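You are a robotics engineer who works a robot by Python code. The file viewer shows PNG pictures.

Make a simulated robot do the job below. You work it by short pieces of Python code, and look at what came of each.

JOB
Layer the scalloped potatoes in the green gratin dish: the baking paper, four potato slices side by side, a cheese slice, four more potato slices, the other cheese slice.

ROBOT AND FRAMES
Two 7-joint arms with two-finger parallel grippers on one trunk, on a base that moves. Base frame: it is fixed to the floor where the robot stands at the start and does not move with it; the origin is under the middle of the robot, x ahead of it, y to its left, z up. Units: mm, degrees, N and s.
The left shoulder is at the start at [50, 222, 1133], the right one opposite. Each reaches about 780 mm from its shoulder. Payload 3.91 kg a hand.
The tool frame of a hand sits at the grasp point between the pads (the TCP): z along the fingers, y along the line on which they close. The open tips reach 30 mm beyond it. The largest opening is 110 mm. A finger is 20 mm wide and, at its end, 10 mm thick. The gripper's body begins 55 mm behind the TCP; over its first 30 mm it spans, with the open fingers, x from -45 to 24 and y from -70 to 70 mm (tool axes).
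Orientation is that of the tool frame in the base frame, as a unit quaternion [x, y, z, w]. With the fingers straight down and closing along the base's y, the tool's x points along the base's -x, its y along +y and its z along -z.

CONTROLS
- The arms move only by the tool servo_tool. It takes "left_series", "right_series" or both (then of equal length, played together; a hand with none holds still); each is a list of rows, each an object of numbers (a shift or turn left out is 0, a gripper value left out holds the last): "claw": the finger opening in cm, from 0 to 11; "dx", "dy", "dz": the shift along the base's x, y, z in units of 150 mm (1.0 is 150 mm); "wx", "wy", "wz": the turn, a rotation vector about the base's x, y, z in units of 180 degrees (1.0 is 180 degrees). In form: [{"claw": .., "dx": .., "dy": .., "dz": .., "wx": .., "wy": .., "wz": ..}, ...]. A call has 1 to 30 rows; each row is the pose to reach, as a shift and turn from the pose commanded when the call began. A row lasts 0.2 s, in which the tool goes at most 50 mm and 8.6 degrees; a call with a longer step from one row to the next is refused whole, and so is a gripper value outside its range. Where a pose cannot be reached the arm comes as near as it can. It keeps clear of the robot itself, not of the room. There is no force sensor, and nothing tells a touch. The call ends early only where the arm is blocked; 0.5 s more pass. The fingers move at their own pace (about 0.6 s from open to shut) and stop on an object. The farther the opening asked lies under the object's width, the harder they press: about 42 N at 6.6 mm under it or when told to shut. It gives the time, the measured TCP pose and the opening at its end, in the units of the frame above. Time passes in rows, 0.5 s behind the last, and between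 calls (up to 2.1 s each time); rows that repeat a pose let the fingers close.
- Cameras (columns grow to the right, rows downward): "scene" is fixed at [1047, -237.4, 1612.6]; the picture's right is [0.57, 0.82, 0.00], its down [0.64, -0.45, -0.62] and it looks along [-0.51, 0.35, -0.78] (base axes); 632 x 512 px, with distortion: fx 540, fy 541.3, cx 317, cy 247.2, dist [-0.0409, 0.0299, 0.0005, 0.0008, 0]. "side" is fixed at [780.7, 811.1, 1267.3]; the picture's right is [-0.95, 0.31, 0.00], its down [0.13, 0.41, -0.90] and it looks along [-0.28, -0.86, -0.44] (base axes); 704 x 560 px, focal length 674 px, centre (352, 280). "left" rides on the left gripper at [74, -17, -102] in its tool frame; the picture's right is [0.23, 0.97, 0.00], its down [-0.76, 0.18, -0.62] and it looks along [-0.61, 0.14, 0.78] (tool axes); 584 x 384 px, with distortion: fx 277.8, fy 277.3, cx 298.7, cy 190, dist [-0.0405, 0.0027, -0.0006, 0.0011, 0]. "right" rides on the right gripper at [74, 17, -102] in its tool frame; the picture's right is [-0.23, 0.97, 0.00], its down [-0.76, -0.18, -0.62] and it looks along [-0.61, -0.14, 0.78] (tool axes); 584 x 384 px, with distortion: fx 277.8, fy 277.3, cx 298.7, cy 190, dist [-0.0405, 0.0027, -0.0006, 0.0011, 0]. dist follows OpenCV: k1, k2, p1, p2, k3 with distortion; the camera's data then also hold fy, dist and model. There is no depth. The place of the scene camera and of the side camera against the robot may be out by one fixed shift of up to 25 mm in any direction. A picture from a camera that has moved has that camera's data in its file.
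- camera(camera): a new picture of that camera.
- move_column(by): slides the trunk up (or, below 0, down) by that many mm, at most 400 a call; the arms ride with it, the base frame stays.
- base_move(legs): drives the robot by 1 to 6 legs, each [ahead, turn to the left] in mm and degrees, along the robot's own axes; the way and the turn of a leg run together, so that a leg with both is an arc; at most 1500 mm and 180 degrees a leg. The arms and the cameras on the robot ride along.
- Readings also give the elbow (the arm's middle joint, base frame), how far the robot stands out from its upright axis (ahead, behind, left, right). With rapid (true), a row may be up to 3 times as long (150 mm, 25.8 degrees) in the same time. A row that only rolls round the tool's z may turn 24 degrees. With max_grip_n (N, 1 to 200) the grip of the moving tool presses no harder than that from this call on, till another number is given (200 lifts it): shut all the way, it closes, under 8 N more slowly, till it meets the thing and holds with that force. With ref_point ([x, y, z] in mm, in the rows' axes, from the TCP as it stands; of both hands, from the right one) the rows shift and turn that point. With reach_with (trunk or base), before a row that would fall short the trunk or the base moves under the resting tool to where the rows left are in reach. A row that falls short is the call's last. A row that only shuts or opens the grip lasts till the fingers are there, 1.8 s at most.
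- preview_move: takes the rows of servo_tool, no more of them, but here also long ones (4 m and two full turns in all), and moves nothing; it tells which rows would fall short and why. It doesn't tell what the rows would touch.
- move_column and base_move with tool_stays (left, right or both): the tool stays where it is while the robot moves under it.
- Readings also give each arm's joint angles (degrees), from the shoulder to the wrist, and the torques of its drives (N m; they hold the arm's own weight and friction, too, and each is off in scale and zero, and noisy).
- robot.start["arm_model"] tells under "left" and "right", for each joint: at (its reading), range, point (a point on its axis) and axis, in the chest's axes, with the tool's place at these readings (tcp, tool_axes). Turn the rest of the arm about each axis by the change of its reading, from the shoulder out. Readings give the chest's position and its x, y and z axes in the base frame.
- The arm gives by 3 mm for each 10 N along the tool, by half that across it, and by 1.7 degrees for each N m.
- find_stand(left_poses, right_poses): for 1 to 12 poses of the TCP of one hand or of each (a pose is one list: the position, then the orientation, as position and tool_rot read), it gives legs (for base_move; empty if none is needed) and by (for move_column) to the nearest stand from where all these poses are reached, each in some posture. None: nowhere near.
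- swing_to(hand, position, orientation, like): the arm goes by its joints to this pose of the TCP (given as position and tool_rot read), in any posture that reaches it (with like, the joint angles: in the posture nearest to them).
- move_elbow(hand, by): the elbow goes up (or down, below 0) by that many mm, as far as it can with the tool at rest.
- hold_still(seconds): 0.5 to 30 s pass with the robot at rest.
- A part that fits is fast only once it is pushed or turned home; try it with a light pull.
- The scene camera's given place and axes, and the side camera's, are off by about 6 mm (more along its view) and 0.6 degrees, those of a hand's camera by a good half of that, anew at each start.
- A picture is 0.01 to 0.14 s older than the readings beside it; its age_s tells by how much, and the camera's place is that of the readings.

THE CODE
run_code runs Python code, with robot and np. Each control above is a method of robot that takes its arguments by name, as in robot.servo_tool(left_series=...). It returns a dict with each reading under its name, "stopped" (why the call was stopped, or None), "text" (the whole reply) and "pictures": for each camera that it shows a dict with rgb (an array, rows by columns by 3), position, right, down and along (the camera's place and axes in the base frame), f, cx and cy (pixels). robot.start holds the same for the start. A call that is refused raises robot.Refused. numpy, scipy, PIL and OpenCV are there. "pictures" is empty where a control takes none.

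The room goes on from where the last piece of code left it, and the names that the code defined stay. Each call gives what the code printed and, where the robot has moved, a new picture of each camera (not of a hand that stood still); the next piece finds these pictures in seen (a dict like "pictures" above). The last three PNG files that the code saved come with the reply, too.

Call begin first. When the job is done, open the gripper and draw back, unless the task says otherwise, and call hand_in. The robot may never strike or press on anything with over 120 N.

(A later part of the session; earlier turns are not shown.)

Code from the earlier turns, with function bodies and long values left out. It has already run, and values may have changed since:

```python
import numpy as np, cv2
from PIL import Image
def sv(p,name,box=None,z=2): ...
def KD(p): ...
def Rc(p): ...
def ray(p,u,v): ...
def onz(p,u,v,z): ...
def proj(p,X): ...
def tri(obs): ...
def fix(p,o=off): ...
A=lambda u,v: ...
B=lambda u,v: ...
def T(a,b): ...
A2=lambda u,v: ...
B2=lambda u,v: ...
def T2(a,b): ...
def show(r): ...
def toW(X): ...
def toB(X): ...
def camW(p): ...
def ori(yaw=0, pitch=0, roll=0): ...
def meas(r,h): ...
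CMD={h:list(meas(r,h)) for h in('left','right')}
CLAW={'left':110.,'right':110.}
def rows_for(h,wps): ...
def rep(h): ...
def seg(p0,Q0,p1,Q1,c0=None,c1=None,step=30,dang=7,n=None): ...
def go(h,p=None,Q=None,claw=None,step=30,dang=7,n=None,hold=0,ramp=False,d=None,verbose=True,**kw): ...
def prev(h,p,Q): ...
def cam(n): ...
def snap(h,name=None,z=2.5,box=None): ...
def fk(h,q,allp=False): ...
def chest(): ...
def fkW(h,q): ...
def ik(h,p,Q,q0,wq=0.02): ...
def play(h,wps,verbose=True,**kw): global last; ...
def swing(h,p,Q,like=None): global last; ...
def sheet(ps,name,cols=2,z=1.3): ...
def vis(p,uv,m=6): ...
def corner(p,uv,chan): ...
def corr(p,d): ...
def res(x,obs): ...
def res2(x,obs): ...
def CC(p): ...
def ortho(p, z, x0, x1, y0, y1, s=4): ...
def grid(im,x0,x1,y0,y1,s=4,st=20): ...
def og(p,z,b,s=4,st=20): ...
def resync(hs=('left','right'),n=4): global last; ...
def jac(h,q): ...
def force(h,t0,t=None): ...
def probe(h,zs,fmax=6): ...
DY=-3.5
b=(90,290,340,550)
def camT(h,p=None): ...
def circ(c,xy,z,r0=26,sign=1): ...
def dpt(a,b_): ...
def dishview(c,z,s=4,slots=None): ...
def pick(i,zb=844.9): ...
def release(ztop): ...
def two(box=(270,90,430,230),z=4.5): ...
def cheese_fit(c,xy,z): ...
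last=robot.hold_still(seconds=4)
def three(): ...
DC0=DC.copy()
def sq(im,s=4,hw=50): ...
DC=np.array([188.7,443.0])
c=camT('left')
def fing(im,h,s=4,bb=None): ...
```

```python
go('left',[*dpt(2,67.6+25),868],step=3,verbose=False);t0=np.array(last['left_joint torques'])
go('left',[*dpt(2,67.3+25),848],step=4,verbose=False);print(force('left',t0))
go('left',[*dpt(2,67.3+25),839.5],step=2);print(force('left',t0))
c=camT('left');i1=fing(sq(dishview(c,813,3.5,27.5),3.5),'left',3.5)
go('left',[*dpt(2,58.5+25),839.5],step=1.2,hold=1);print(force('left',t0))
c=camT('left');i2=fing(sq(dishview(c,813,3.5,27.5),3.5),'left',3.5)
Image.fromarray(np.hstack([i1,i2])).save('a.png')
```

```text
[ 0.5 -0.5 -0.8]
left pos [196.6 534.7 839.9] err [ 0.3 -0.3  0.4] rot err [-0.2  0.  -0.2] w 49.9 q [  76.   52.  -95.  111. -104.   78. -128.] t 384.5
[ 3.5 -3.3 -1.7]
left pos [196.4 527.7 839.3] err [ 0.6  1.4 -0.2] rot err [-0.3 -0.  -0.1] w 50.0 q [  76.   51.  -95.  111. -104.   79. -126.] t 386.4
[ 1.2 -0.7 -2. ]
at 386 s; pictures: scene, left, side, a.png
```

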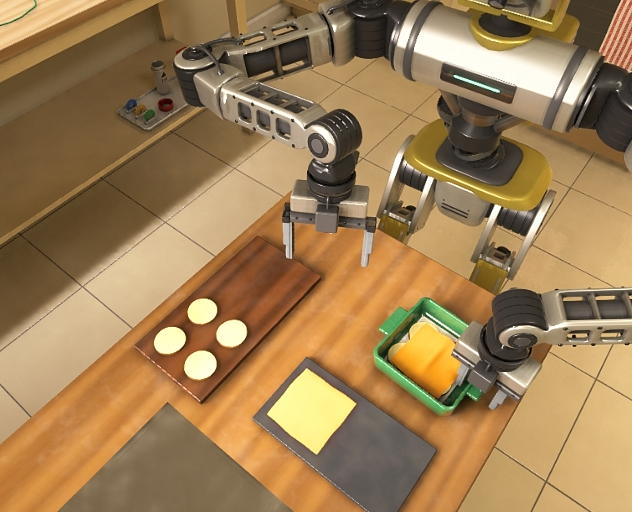

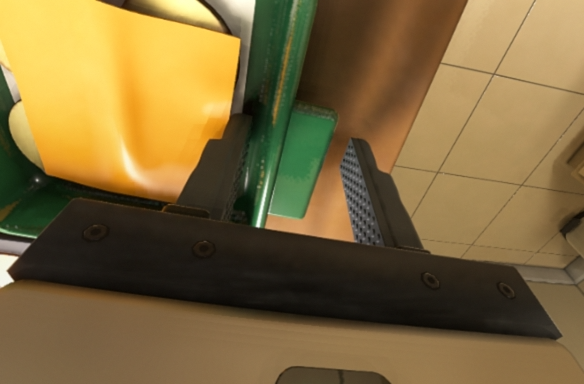

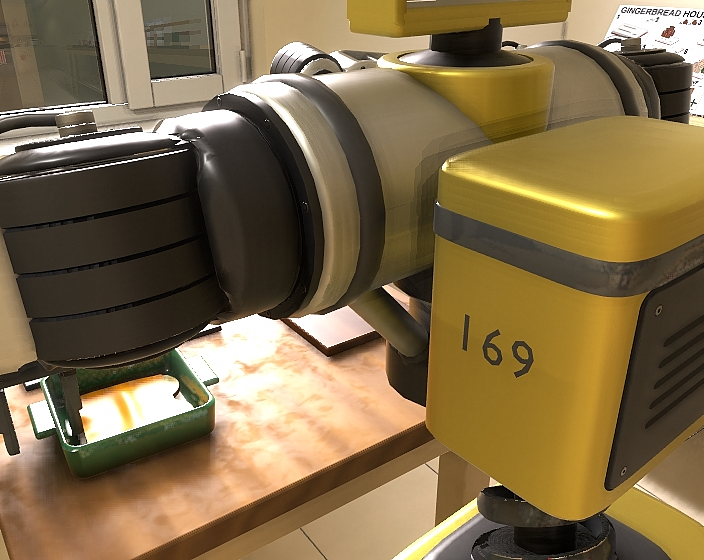

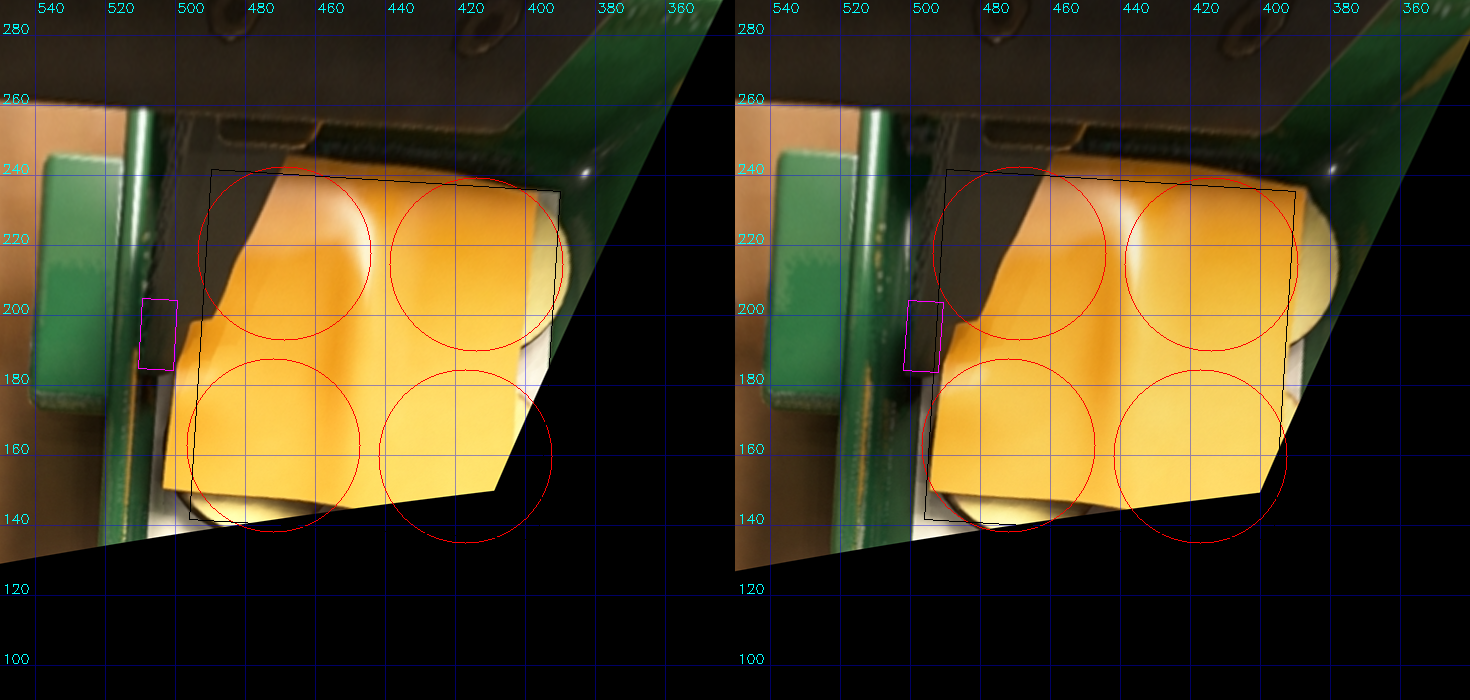

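```python
go('left',[*dpt(2,62+25),839.5],step=2,verbose=False)
go('left',[*dpt(2,62+25),890],step=6,verbose=False)
go('left',[180,450,925],step=20,claw=110,hold=1)
c=camT('left')
Image.fromarray(np.hstack([sq(dishview(c,813,3.5,27.5),3.5),dishview(c,805,3.5)])).save('a.png')
sv(cam('scene'),'b.png',(360,290,510,420),6)
```

```text
left pos [181.8 449.8 925.1] err [ 1.8 -0.2  0.1] rot err [-0.2  0.  -0.1] w 109.8 q [  84.   41.  -89.  117.  -95.   89. -112.] t 390.9
at 391 s; pictures: scene, left, side, a.png, b.png
```

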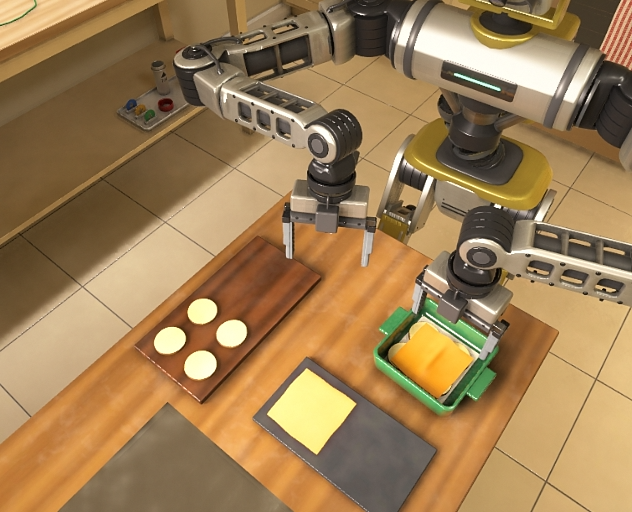

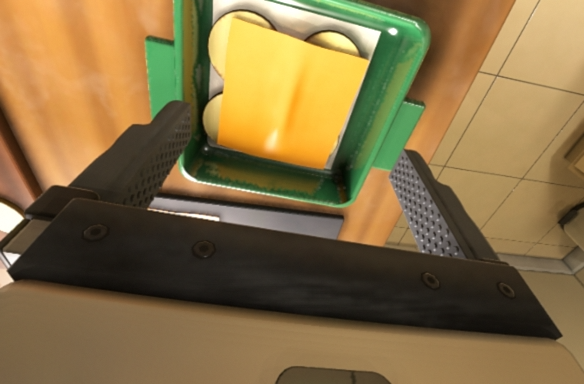

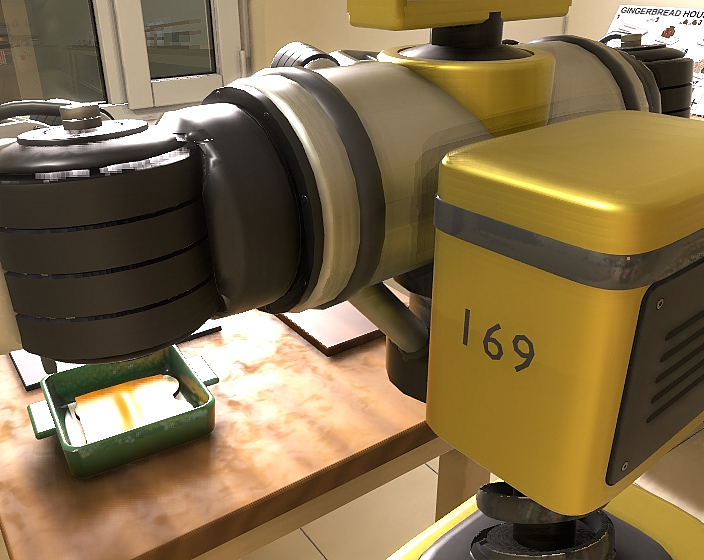

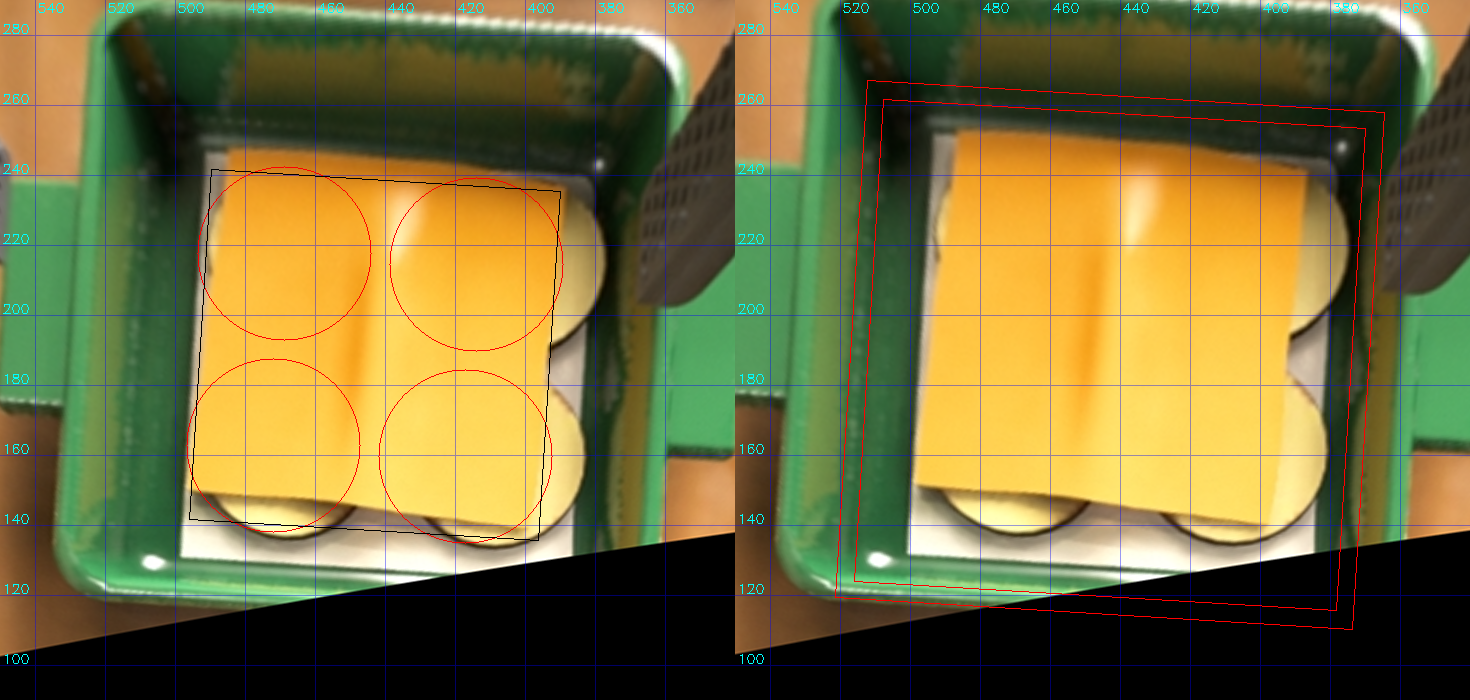

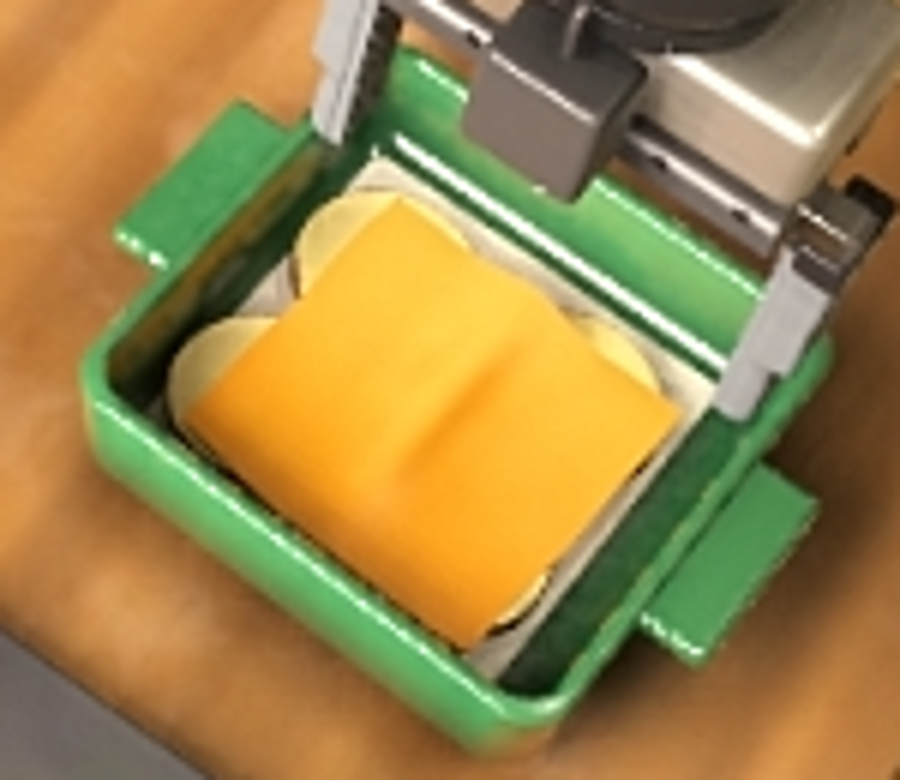

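```python
go('left',[190,560,1000],step=30,verbose=False)
go('left',[190,730,1020],ori(10),step=35)
DC=np.array([189.2,445.5])
go('right',[260,200,950],ori(-10),step=30,dang=8,verbose=False)
o,c=pick(4)
go('right',[*dpt(0,0),915],ori(DY-45),step=30,hold=1)
c=camT('right');i1=dishview(c,841.5,3.5)
Image.fromarray(np.hstack([i1,sq(dishview(c,813.5,3.5,27),3.5)])).save('a.png')
```

```text
left pos [ 191.4  730.1 1019.1] err [ 1.4  0.1 -0.9] rot err [-0.2  0.  -0.3] w 109.8 q [  91.   75.  -79.  100.  -87.  102. -150.] t 394.3
found (array([362.1, 152.5]), np.float64(25.914242589619153), 90) (array([361.4, 151.6]), np.float64(25.805272922893884), 90) 63.6
right pos [362.8 151.7 843.3] err [ 1.4  0.1 -1.6] rot err [0.2 0.3 0. ] w 63.6 q [  72.   31.  -82.   73. -104.   85.  -89.] t 400.0
right pos [363.7 152.4 909.9] err [ 2.2  0.8 -2.1] rot err [0.2 0.2 0. ] w 49.1 q [  78.   33.  -79.   76. -100.   92.  -88.] t 404.8
in hand [-1.4  1.3] (np.float64(25.153673695227383), 70)
right pos [189.9 442.5 911.4] err [ 0.7 -3.  -3.6] rot err [ 0.2 -0.2 -0.2] w 49.1 q [  78.   -7.  -84.   79. -104.   95.  -42.] t 407.7
at 408 s; pictures: scene, right, left, side, a.png
```

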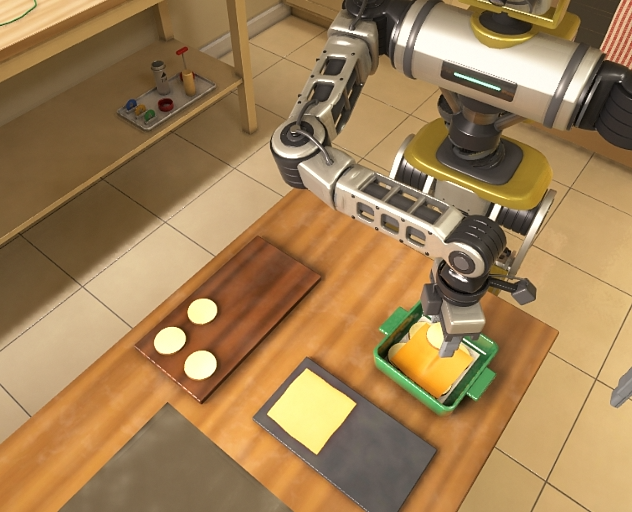

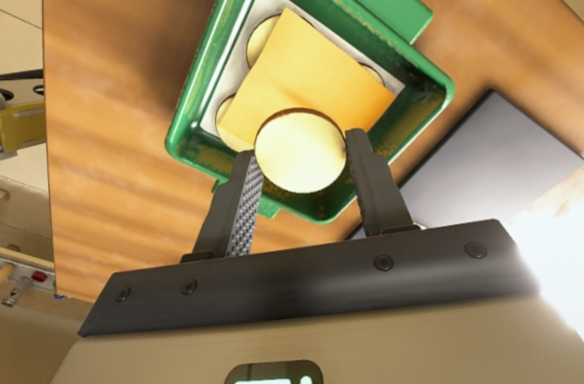

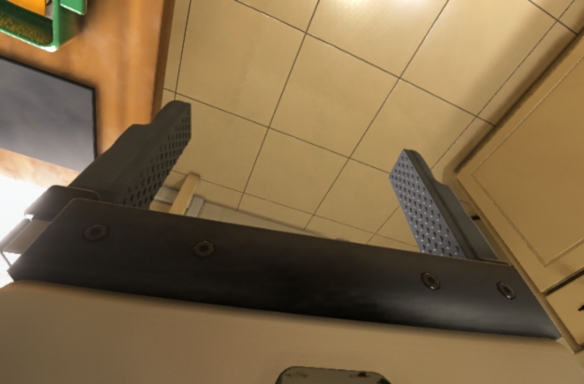

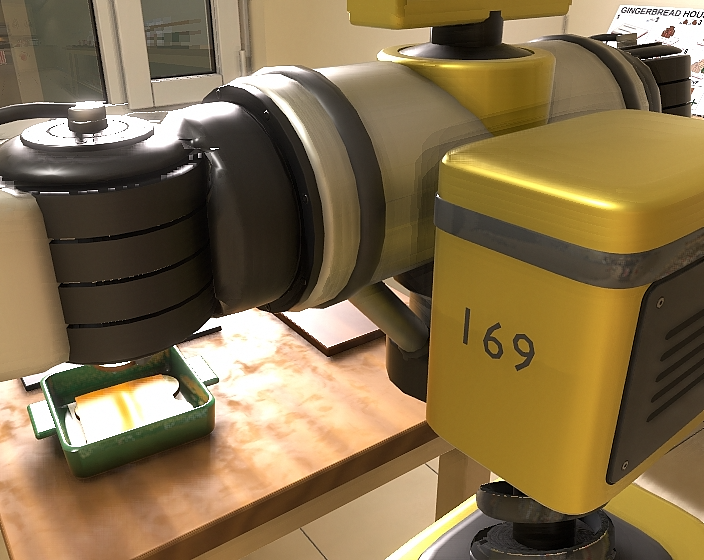

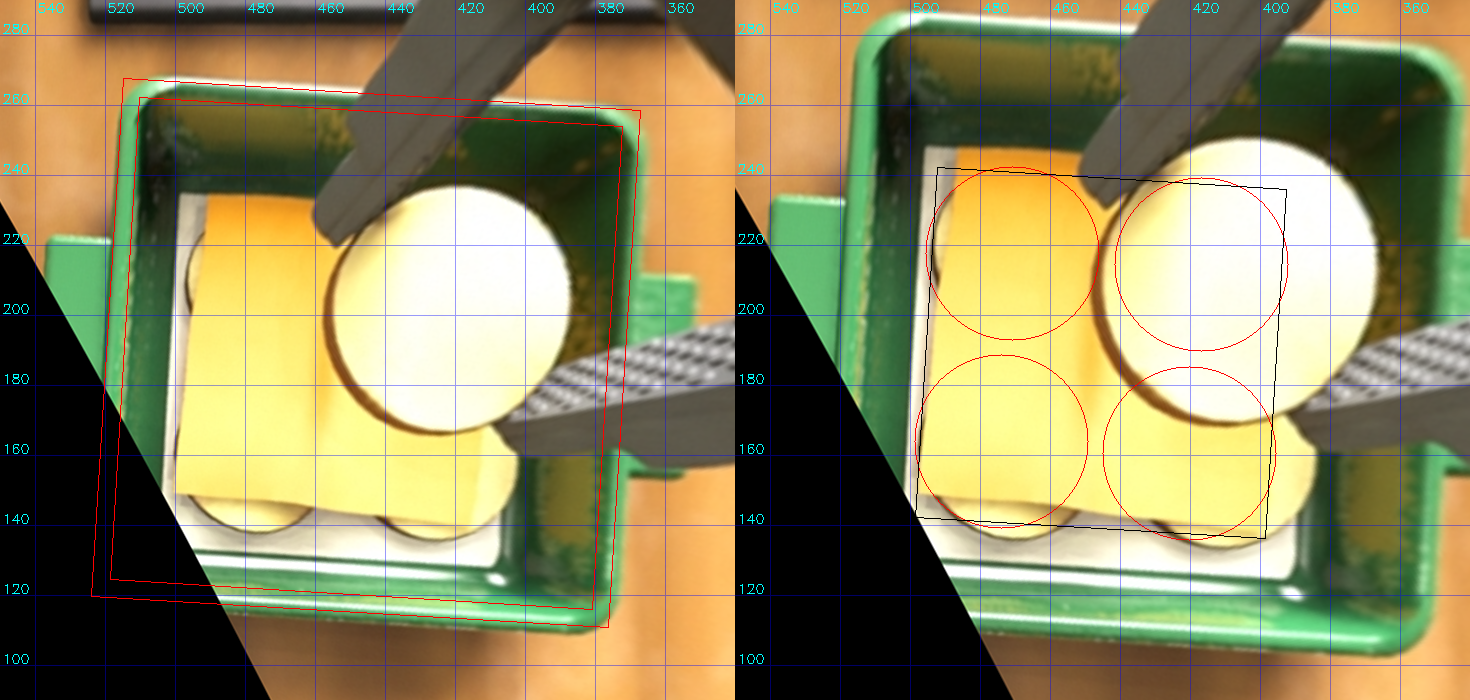

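```python
CMD['right'][0]=CMD['right'][0]+[0,0,-1.0]   # bookkeeping only: the hand has been running about 1 mm low
tg=dpt(28.3,26)-o*0.7
go('right',[*tg,885],step=15,verbose=False)
go('right',[*tg,856],step=6)
t0=probe('right',np.array([851,849,847.5,846.5,845.5,844.7]),2.5)
c=camT('right');sv(c,'a.png',(100,0,480,260),3)
sv(cam('side'),'c.png',(10,320,240,490),5)
```

```text
right pos [221.3 465.5 853.2] err [ 1.2 -3.3 -2.8] rot err [ 0.2 -0.1 -0.1] w 49.1 q [  74.  -13.  -88.   62. -107.   87.  -52.] t 410.5
849.0 [221.5 466.9 848.2] F [-0.1 -0.2  0.5] [15.9 -3.3  5.1  1.9 -0.1  0.1  0.1] 49.1
847.5 [221.8 467.8 845.4] F [ 0.1 -0.3  0.8] [15.8 -3.5  5.   2.  -0.1  0.1  0.1] 49.1
846.5 [221.  466.7 845.9] F [-0.5 -0.7  0.8] [16.  -3.5  5.   1.7 -0.1  0.   0. ] 49.1
845.5 [222.3 467.8 844.4] F [ 0.  -0.3  2. ] [15.4 -3.3  4.6  1.8 -0.1  0.1  0. ] 49.1
844.7 [220.3 468.3 844.6] F [ 0.3 -0.2  3.1] [14.8 -3.2  4.4  1.7  0.1  0.1  0.1] 49.2
at 414 s; pictures: scene, right, side, a.png, c.png
```

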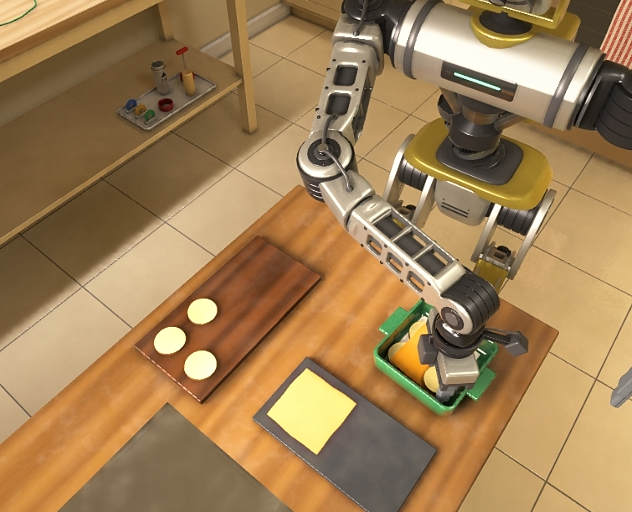

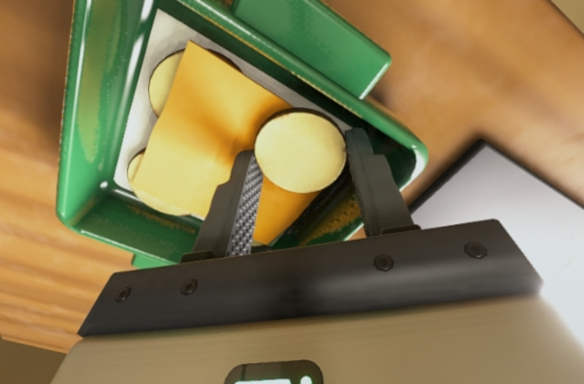

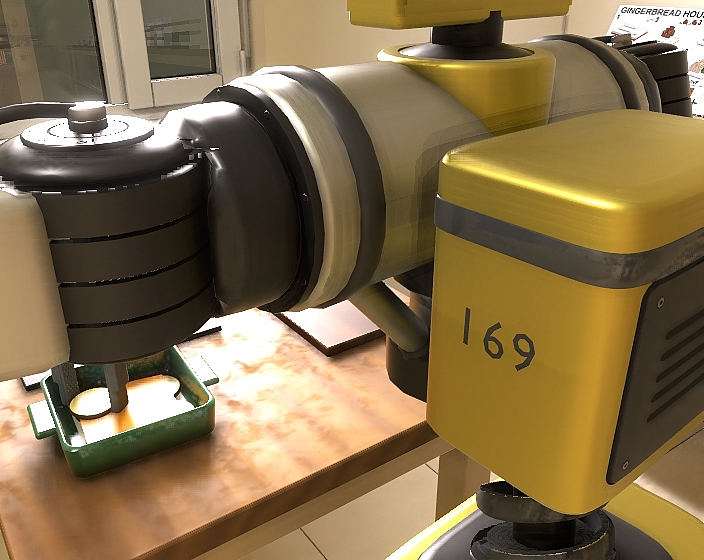

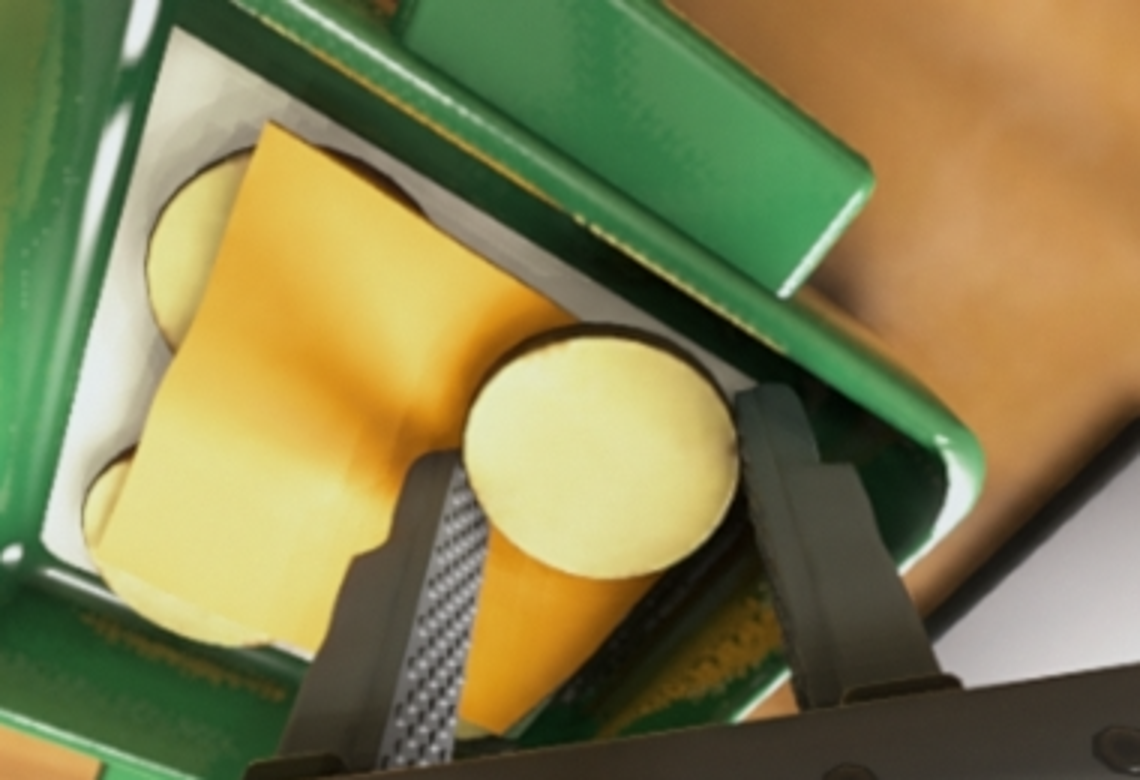

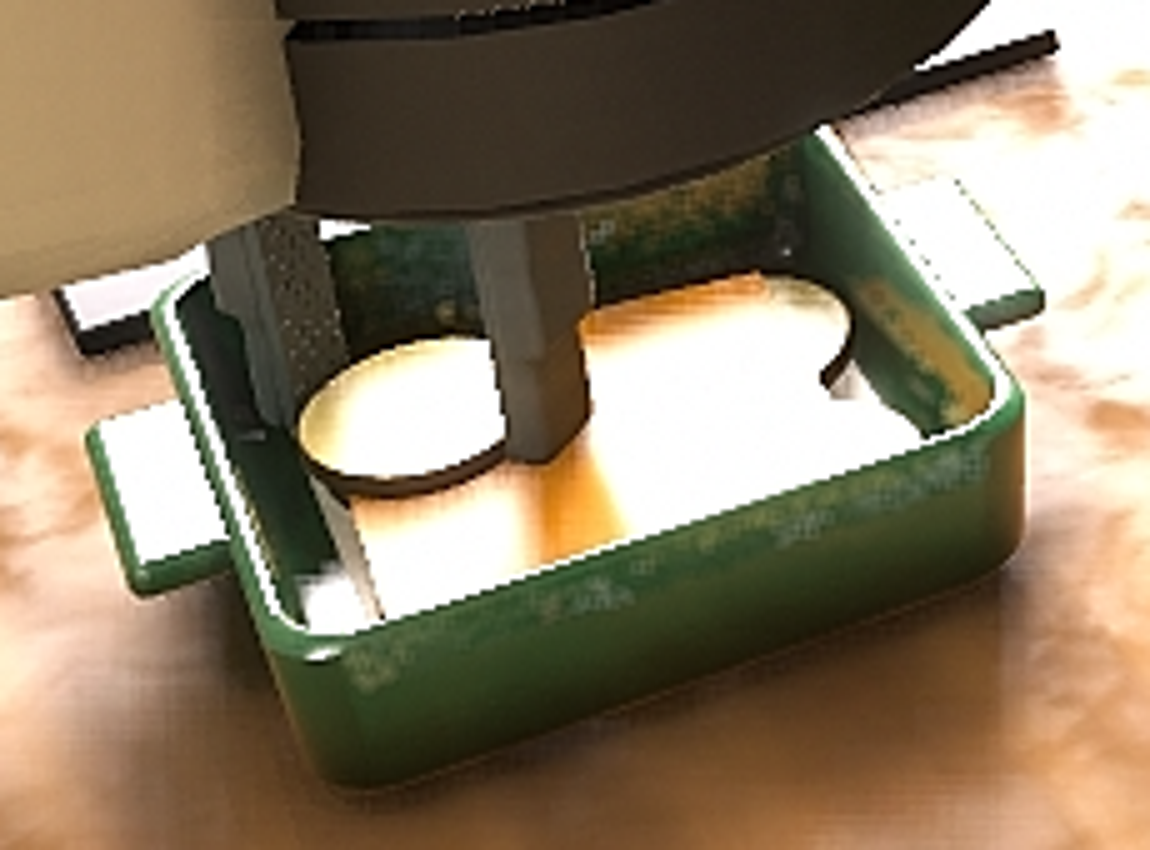

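```python
go('right',[*CMD['right'][0][:2],847],verbose=False)
c=release(818.5)
```

```text
right pos [190.2 444.6 924.4] err [ 1.  -0.9 -0.6] rot err [ 0.2 -0.1 -0.1] w 99.8 q [  78.   -7.  -82.   79. -104.   96.  -42.] t 418.5
at 419 s; pictures: scene, right, side, b.png, c.png
```

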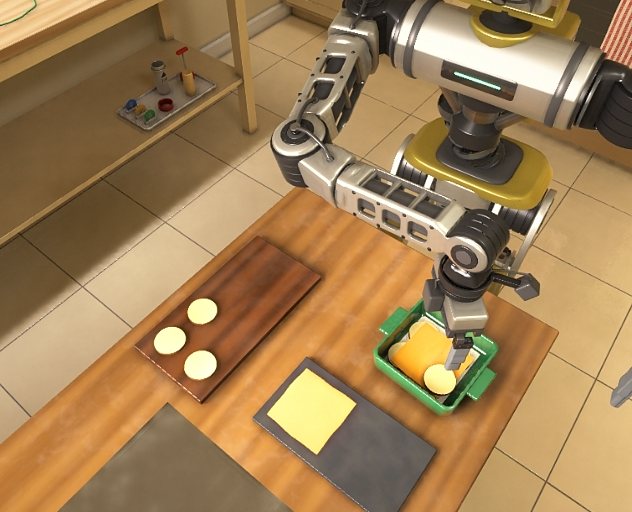

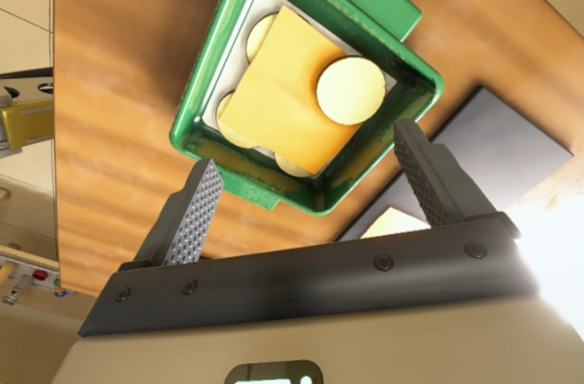

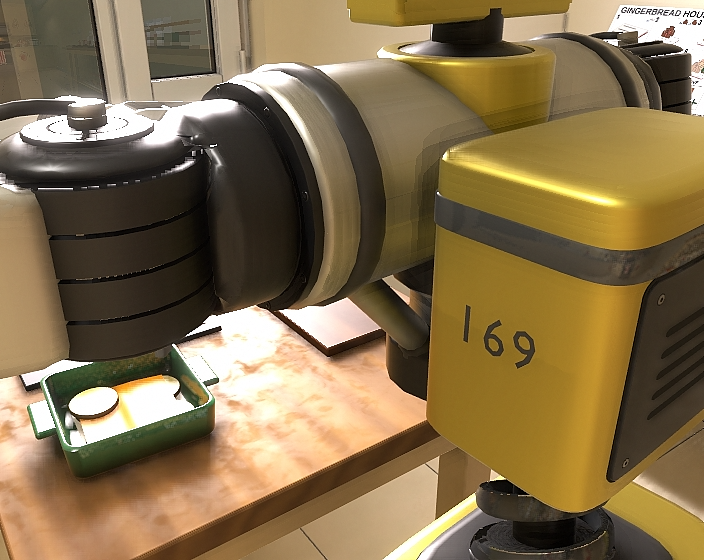

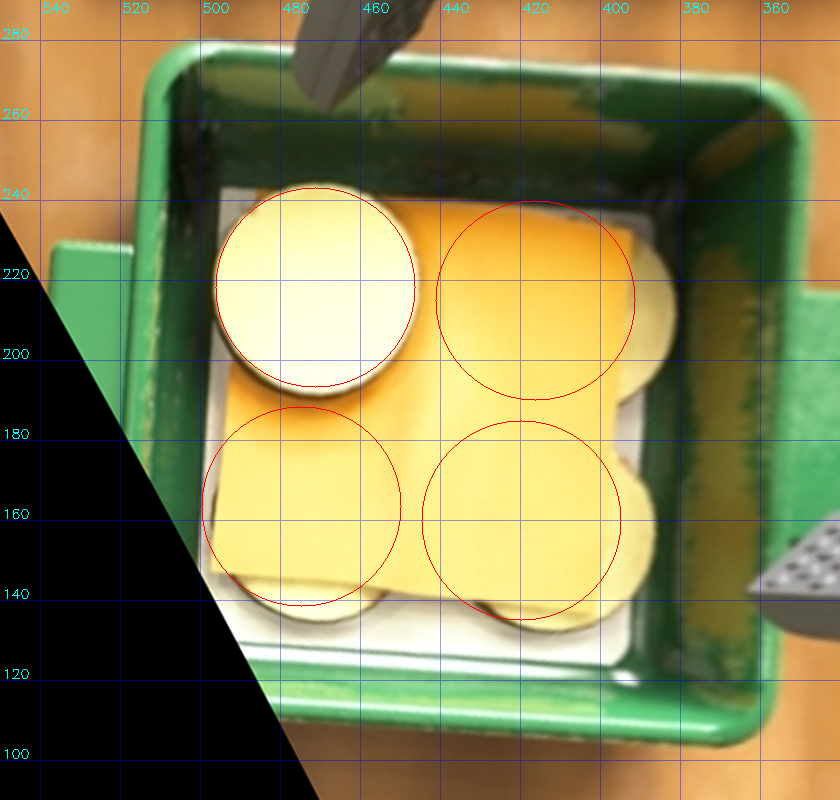

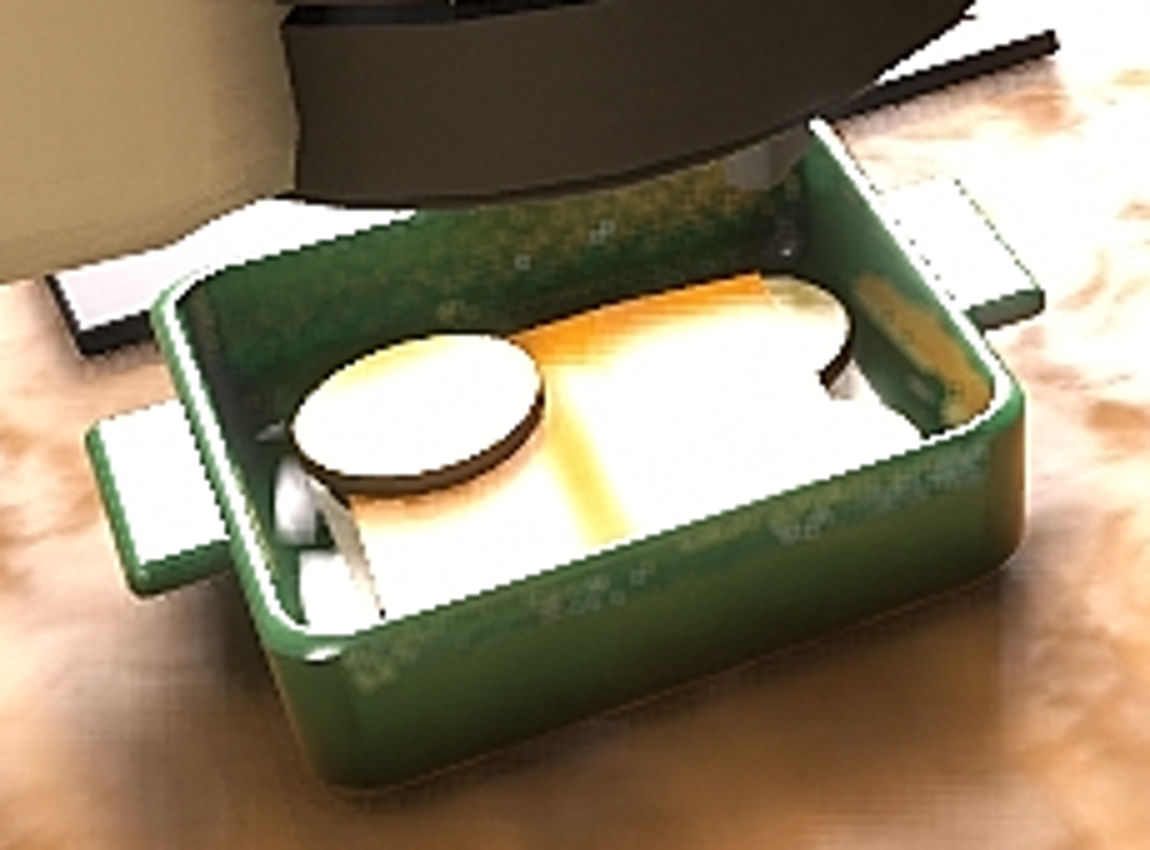

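```python
def bring(i,a_,b_):
    o,c=pick(i,845.3)
    tg=dpt(a_,b_)-o*0.7
    go('right',[*tg,912],ori(DY-45),step=30,verbose=False)
    go('right',[*tg,868],step=12,verbose=False)
    go('right',[*tg,855],step=4,hold=1)
    c=camT('right');Image.fromarray(dishview(c,820,4,27.5)).save('a.png')
bring(5,-26.5,-27.5)
t0=probe('right',np.array([851,849,847.7,846.7]),2.5)
c=release(820)
```

```text
found (array([361.1,  82.5]), np.float64(25.58820595032041), 90) (array([360.9,  82. ]), np.float64(25.583687644239042), 90) 63.9
right pos [361.7  81.9 843.6] err [ 0.8 -0.2 -1.7] rot err [ 0.1  0.3 -0.2] w 63.9 q [  72.   41.  -81.   75. -102.   83.  -96.] t 424.4
right pos [362.9  80.7 913.3] err [ 2.  -1.4  1.3] rot err [-0.1  0.2 -0. ] w 49.5 q [ 78.  42. -79.  79. -99.  91. -95.] t 429.4
in hand [-0.3  1. ] (np.float64(24.881168063893618), 69)
right pos [162.7 419.4 853.8] err [ 1.4  0.4 -1.2] rot err [ 0.  -0.2  0.3] w 49.5 q [  70.   -2.  -89.   87. -110.   90.  -38.] t 435.0
849.0 [162.6 418.4 847.4] F [-0.4  0.6  0.8] [14.3 -2.2  5.9  2.1 -0.1  0.   0. ] 49.5
847.7 [162.4 417.8 847.5] F [-0.1 -0.1  0.5] [14.6 -2.9  5.6  2.2 -0.1  0.   0. ] 49.5
846.7 [162.3 418.3 845. ] F [-0.1 -0.1  0.7] [14.3 -2.8  5.9  2.1 -0.1  0.1  0. ] 49.5
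right pos [190.9 443.9 925.7] err [ 1.7 -1.6  0.7] rot err [-0.2  0.3  0.1] w 99.8 q [  78.   -7.  -83.   78. -103.   96.  -42.] t 441.1
at 441 s; pictures: scene, side, a.png, b.png, c.png
```

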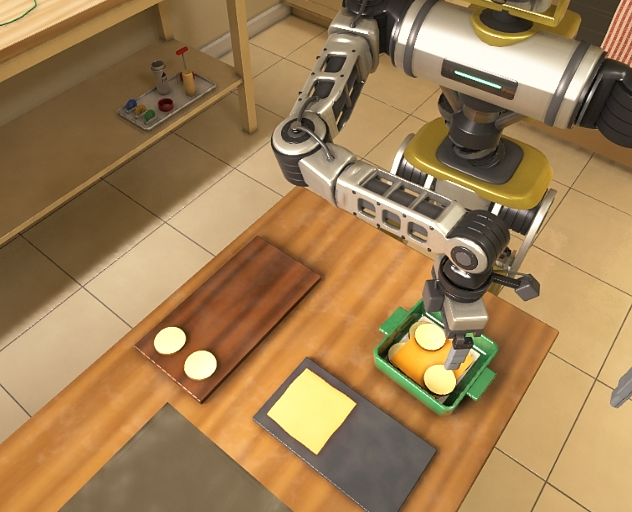

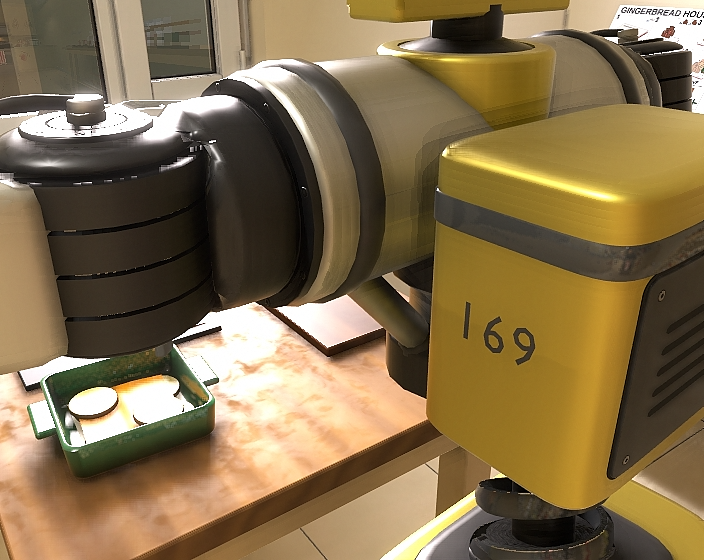

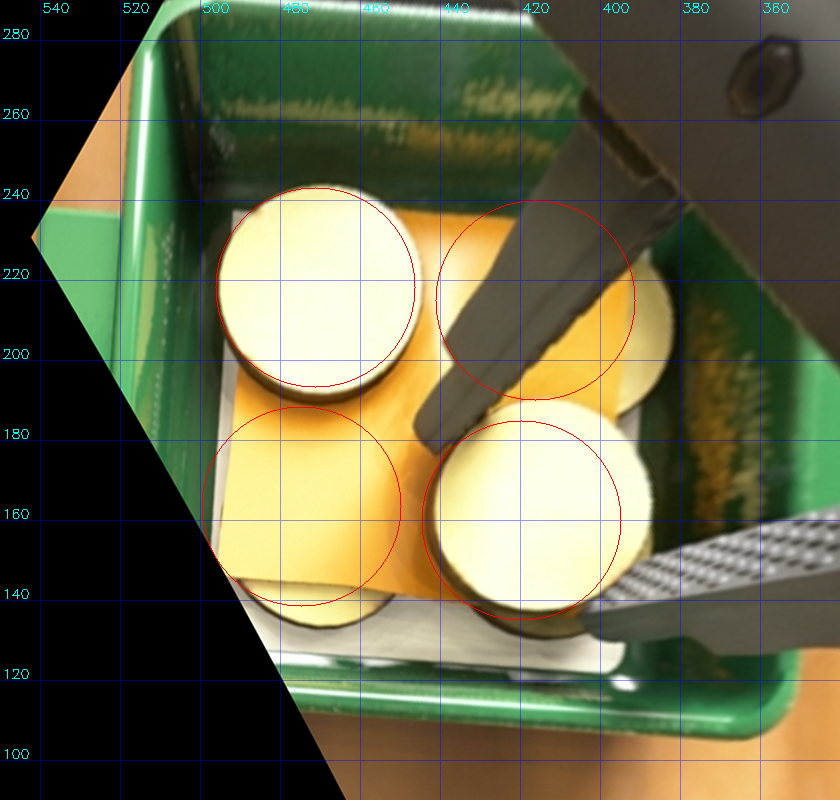

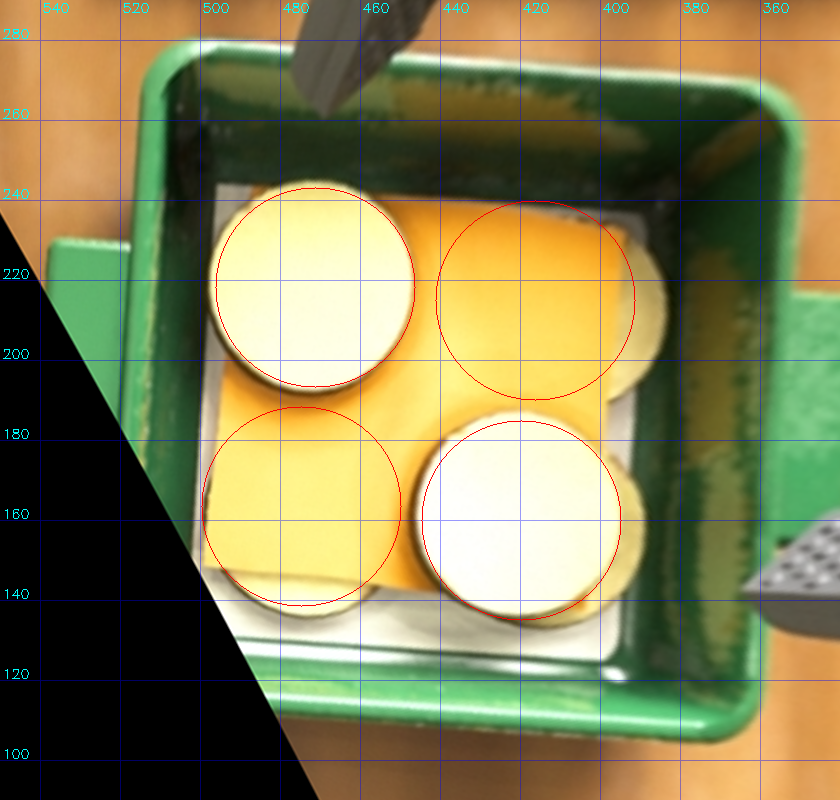

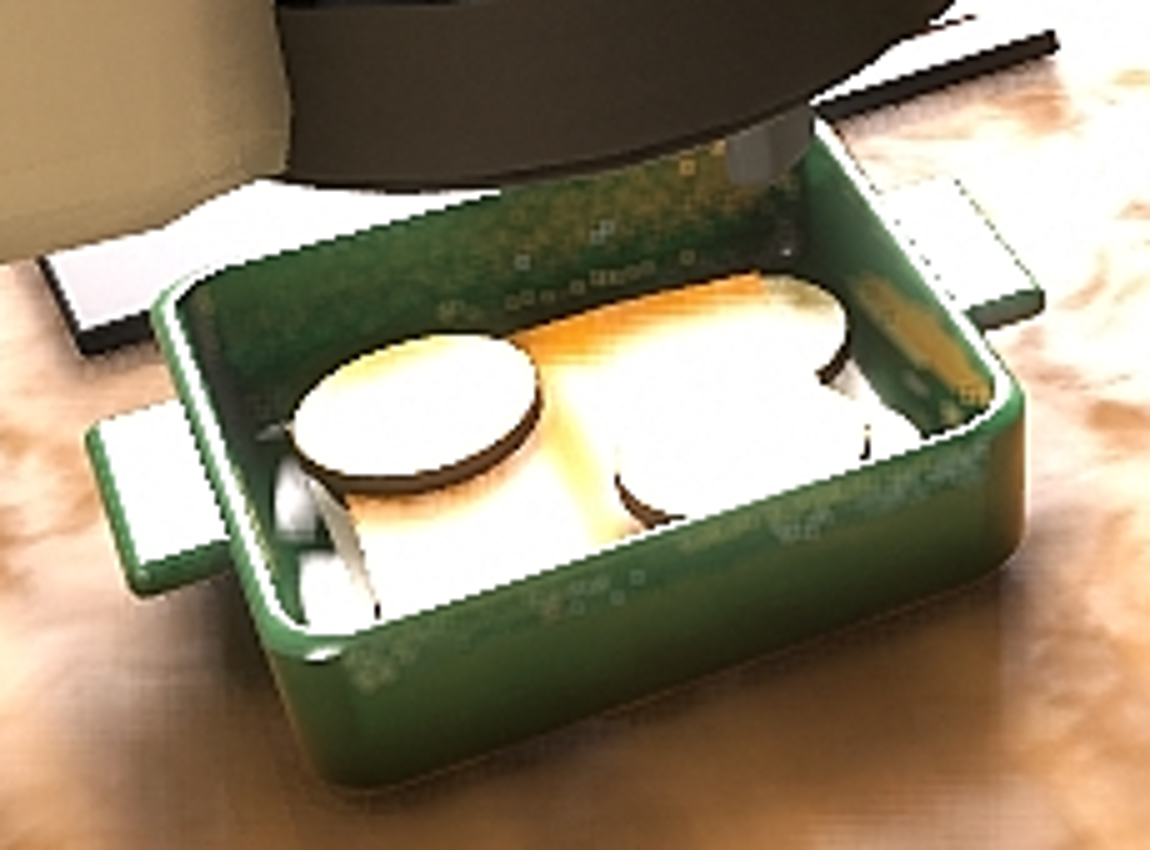

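```python
bring(6,28.2,-27.5)
```

```text
found (array([435.4, 155. ]), np.float64(25.632563592094257), 90) (array([433.9, 153.7]), np.float64(25.654824874385916), 90) 63.6
right pos [435.3 152.6 845.3] err [ 1.3 -1.1  0. ] rot err [ 0.1  0.1 -0. ] w 63.6 q [  76.   16.  -82.   39. -102.   82. -107.] t 446.5
right pos [435.4 153.8 910.8] err [ 1.5  0.1 -1.2] rot err [ 0.2  0.2 -0. ] w 49.3 q [  82.   19.  -81.   45. -100.   89. -104.] t 451.5
in hand [-0.9  2.2] (np.float64(25.074292703597525), 72)
right pos [219.9 413.9 853.5] err [ 3.6 -0.9 -1.5] rot err [-0.1 -0.1 -0.1] w 49.3 q [  72.   -2.  -87.   77. -108.   89.  -48.] t 456.5
at 457 s; pictures: scene, right, side, a.png
```

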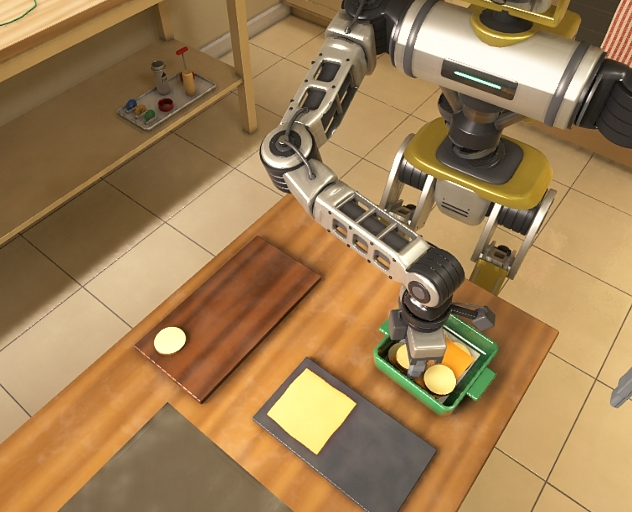

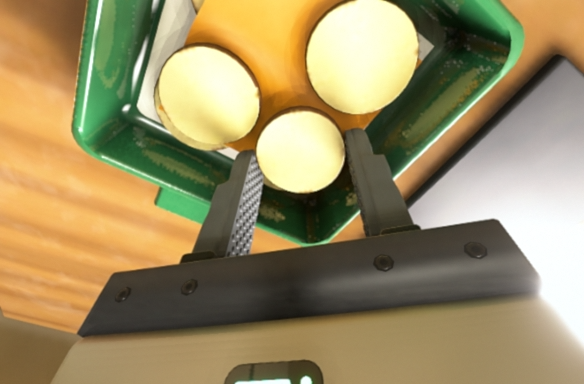

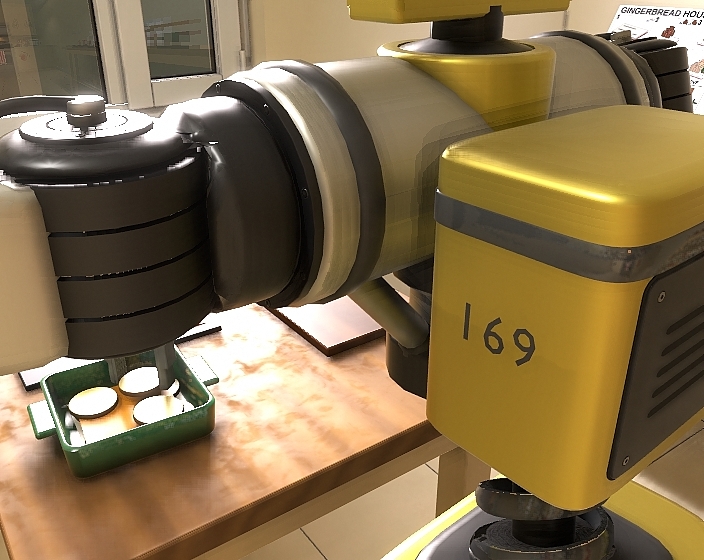

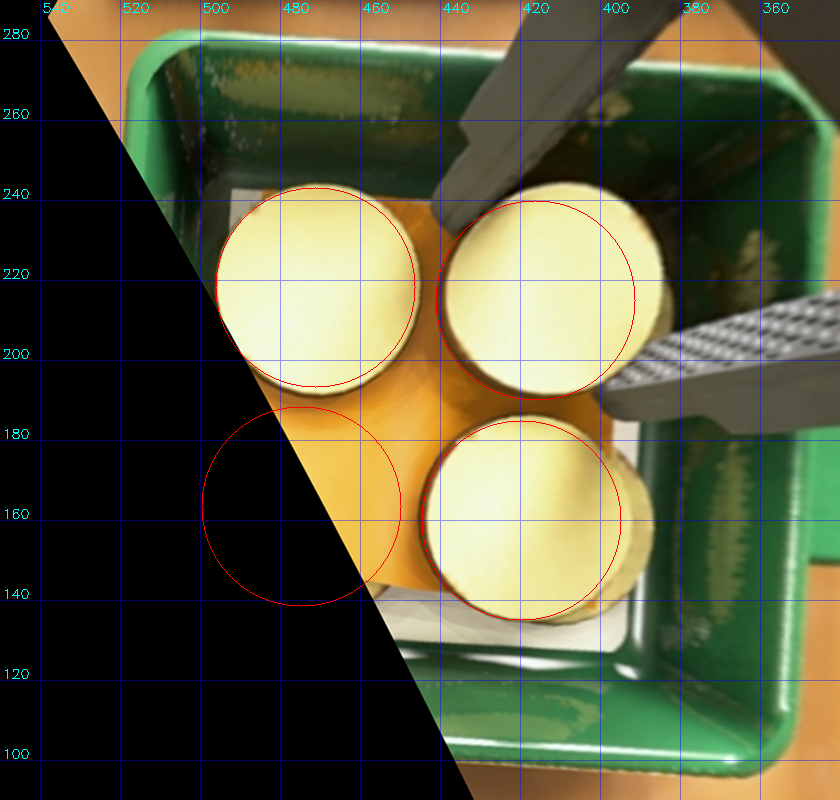

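```python
t0=probe('right',np.array([852,850,848,846.7]),2.5)
c=release(820)
bring(7,-28,27.3)
```

```text
850.0 [217.9 414.  849.7] F [ 0.4 -0.9 -0.7] [16.2 -2.9  5.7  2.  -0.1  0.1  0. ] 49.3
848.0 [217.6 415.1 847.2] F [ 0.6 -1.1 -0.2] [16.1 -3.   5.5  2.  -0.1  0.1  0. ] 49.3
846.7 [217.7 415.1 846.4] F [ 0.8  1.4 -2.9] [16.9 -2.1  5.8  2.3  0.   0.1  0.1] 49.2
right pos [191.  445.9 924.9] err [ 1.8  0.4 -0.1] rot err [ 0.  -0.1 -0.1] w 100.1 q [  78.   -8.  -82.   79. -104.   97.  -42.] t 462.8
found (array([434.4,  79.6]), np.float64(25.794103224837173), 90) (array([434.1,  80.6]), np.float64(25.71558237030891), 90) 64.1
right pos [435.8  79.3 844. ] err [ 1.7 -1.3 -1.3] rot err [-0.1  0.1  0.2] w 64.1 q [  76.   25.  -81.   43. -101.   82. -113.] t 468.3
right pos [435.4  80.5 911.4] err [ 1.4 -0.1 -0.6] rot err [-0.1  0.1  0.2] w 49.2 q [  82.   28.  -80.   48. -100.   90. -110.] t 473.3
in hand [ 2.1 -0.5] (np.float64(25.234517586580598), 74)
right pos [163.8 474.8 853.8] err [ 2.4 -0.  -1.2] rot err [-0.1  0.1 -0. ] w 49.2 q [  71.  -13.  -89.   72. -110.   90.  -41.] t 479.3
at 479 s; pictures: scene, right, side, b.png, c.png, a.png
```

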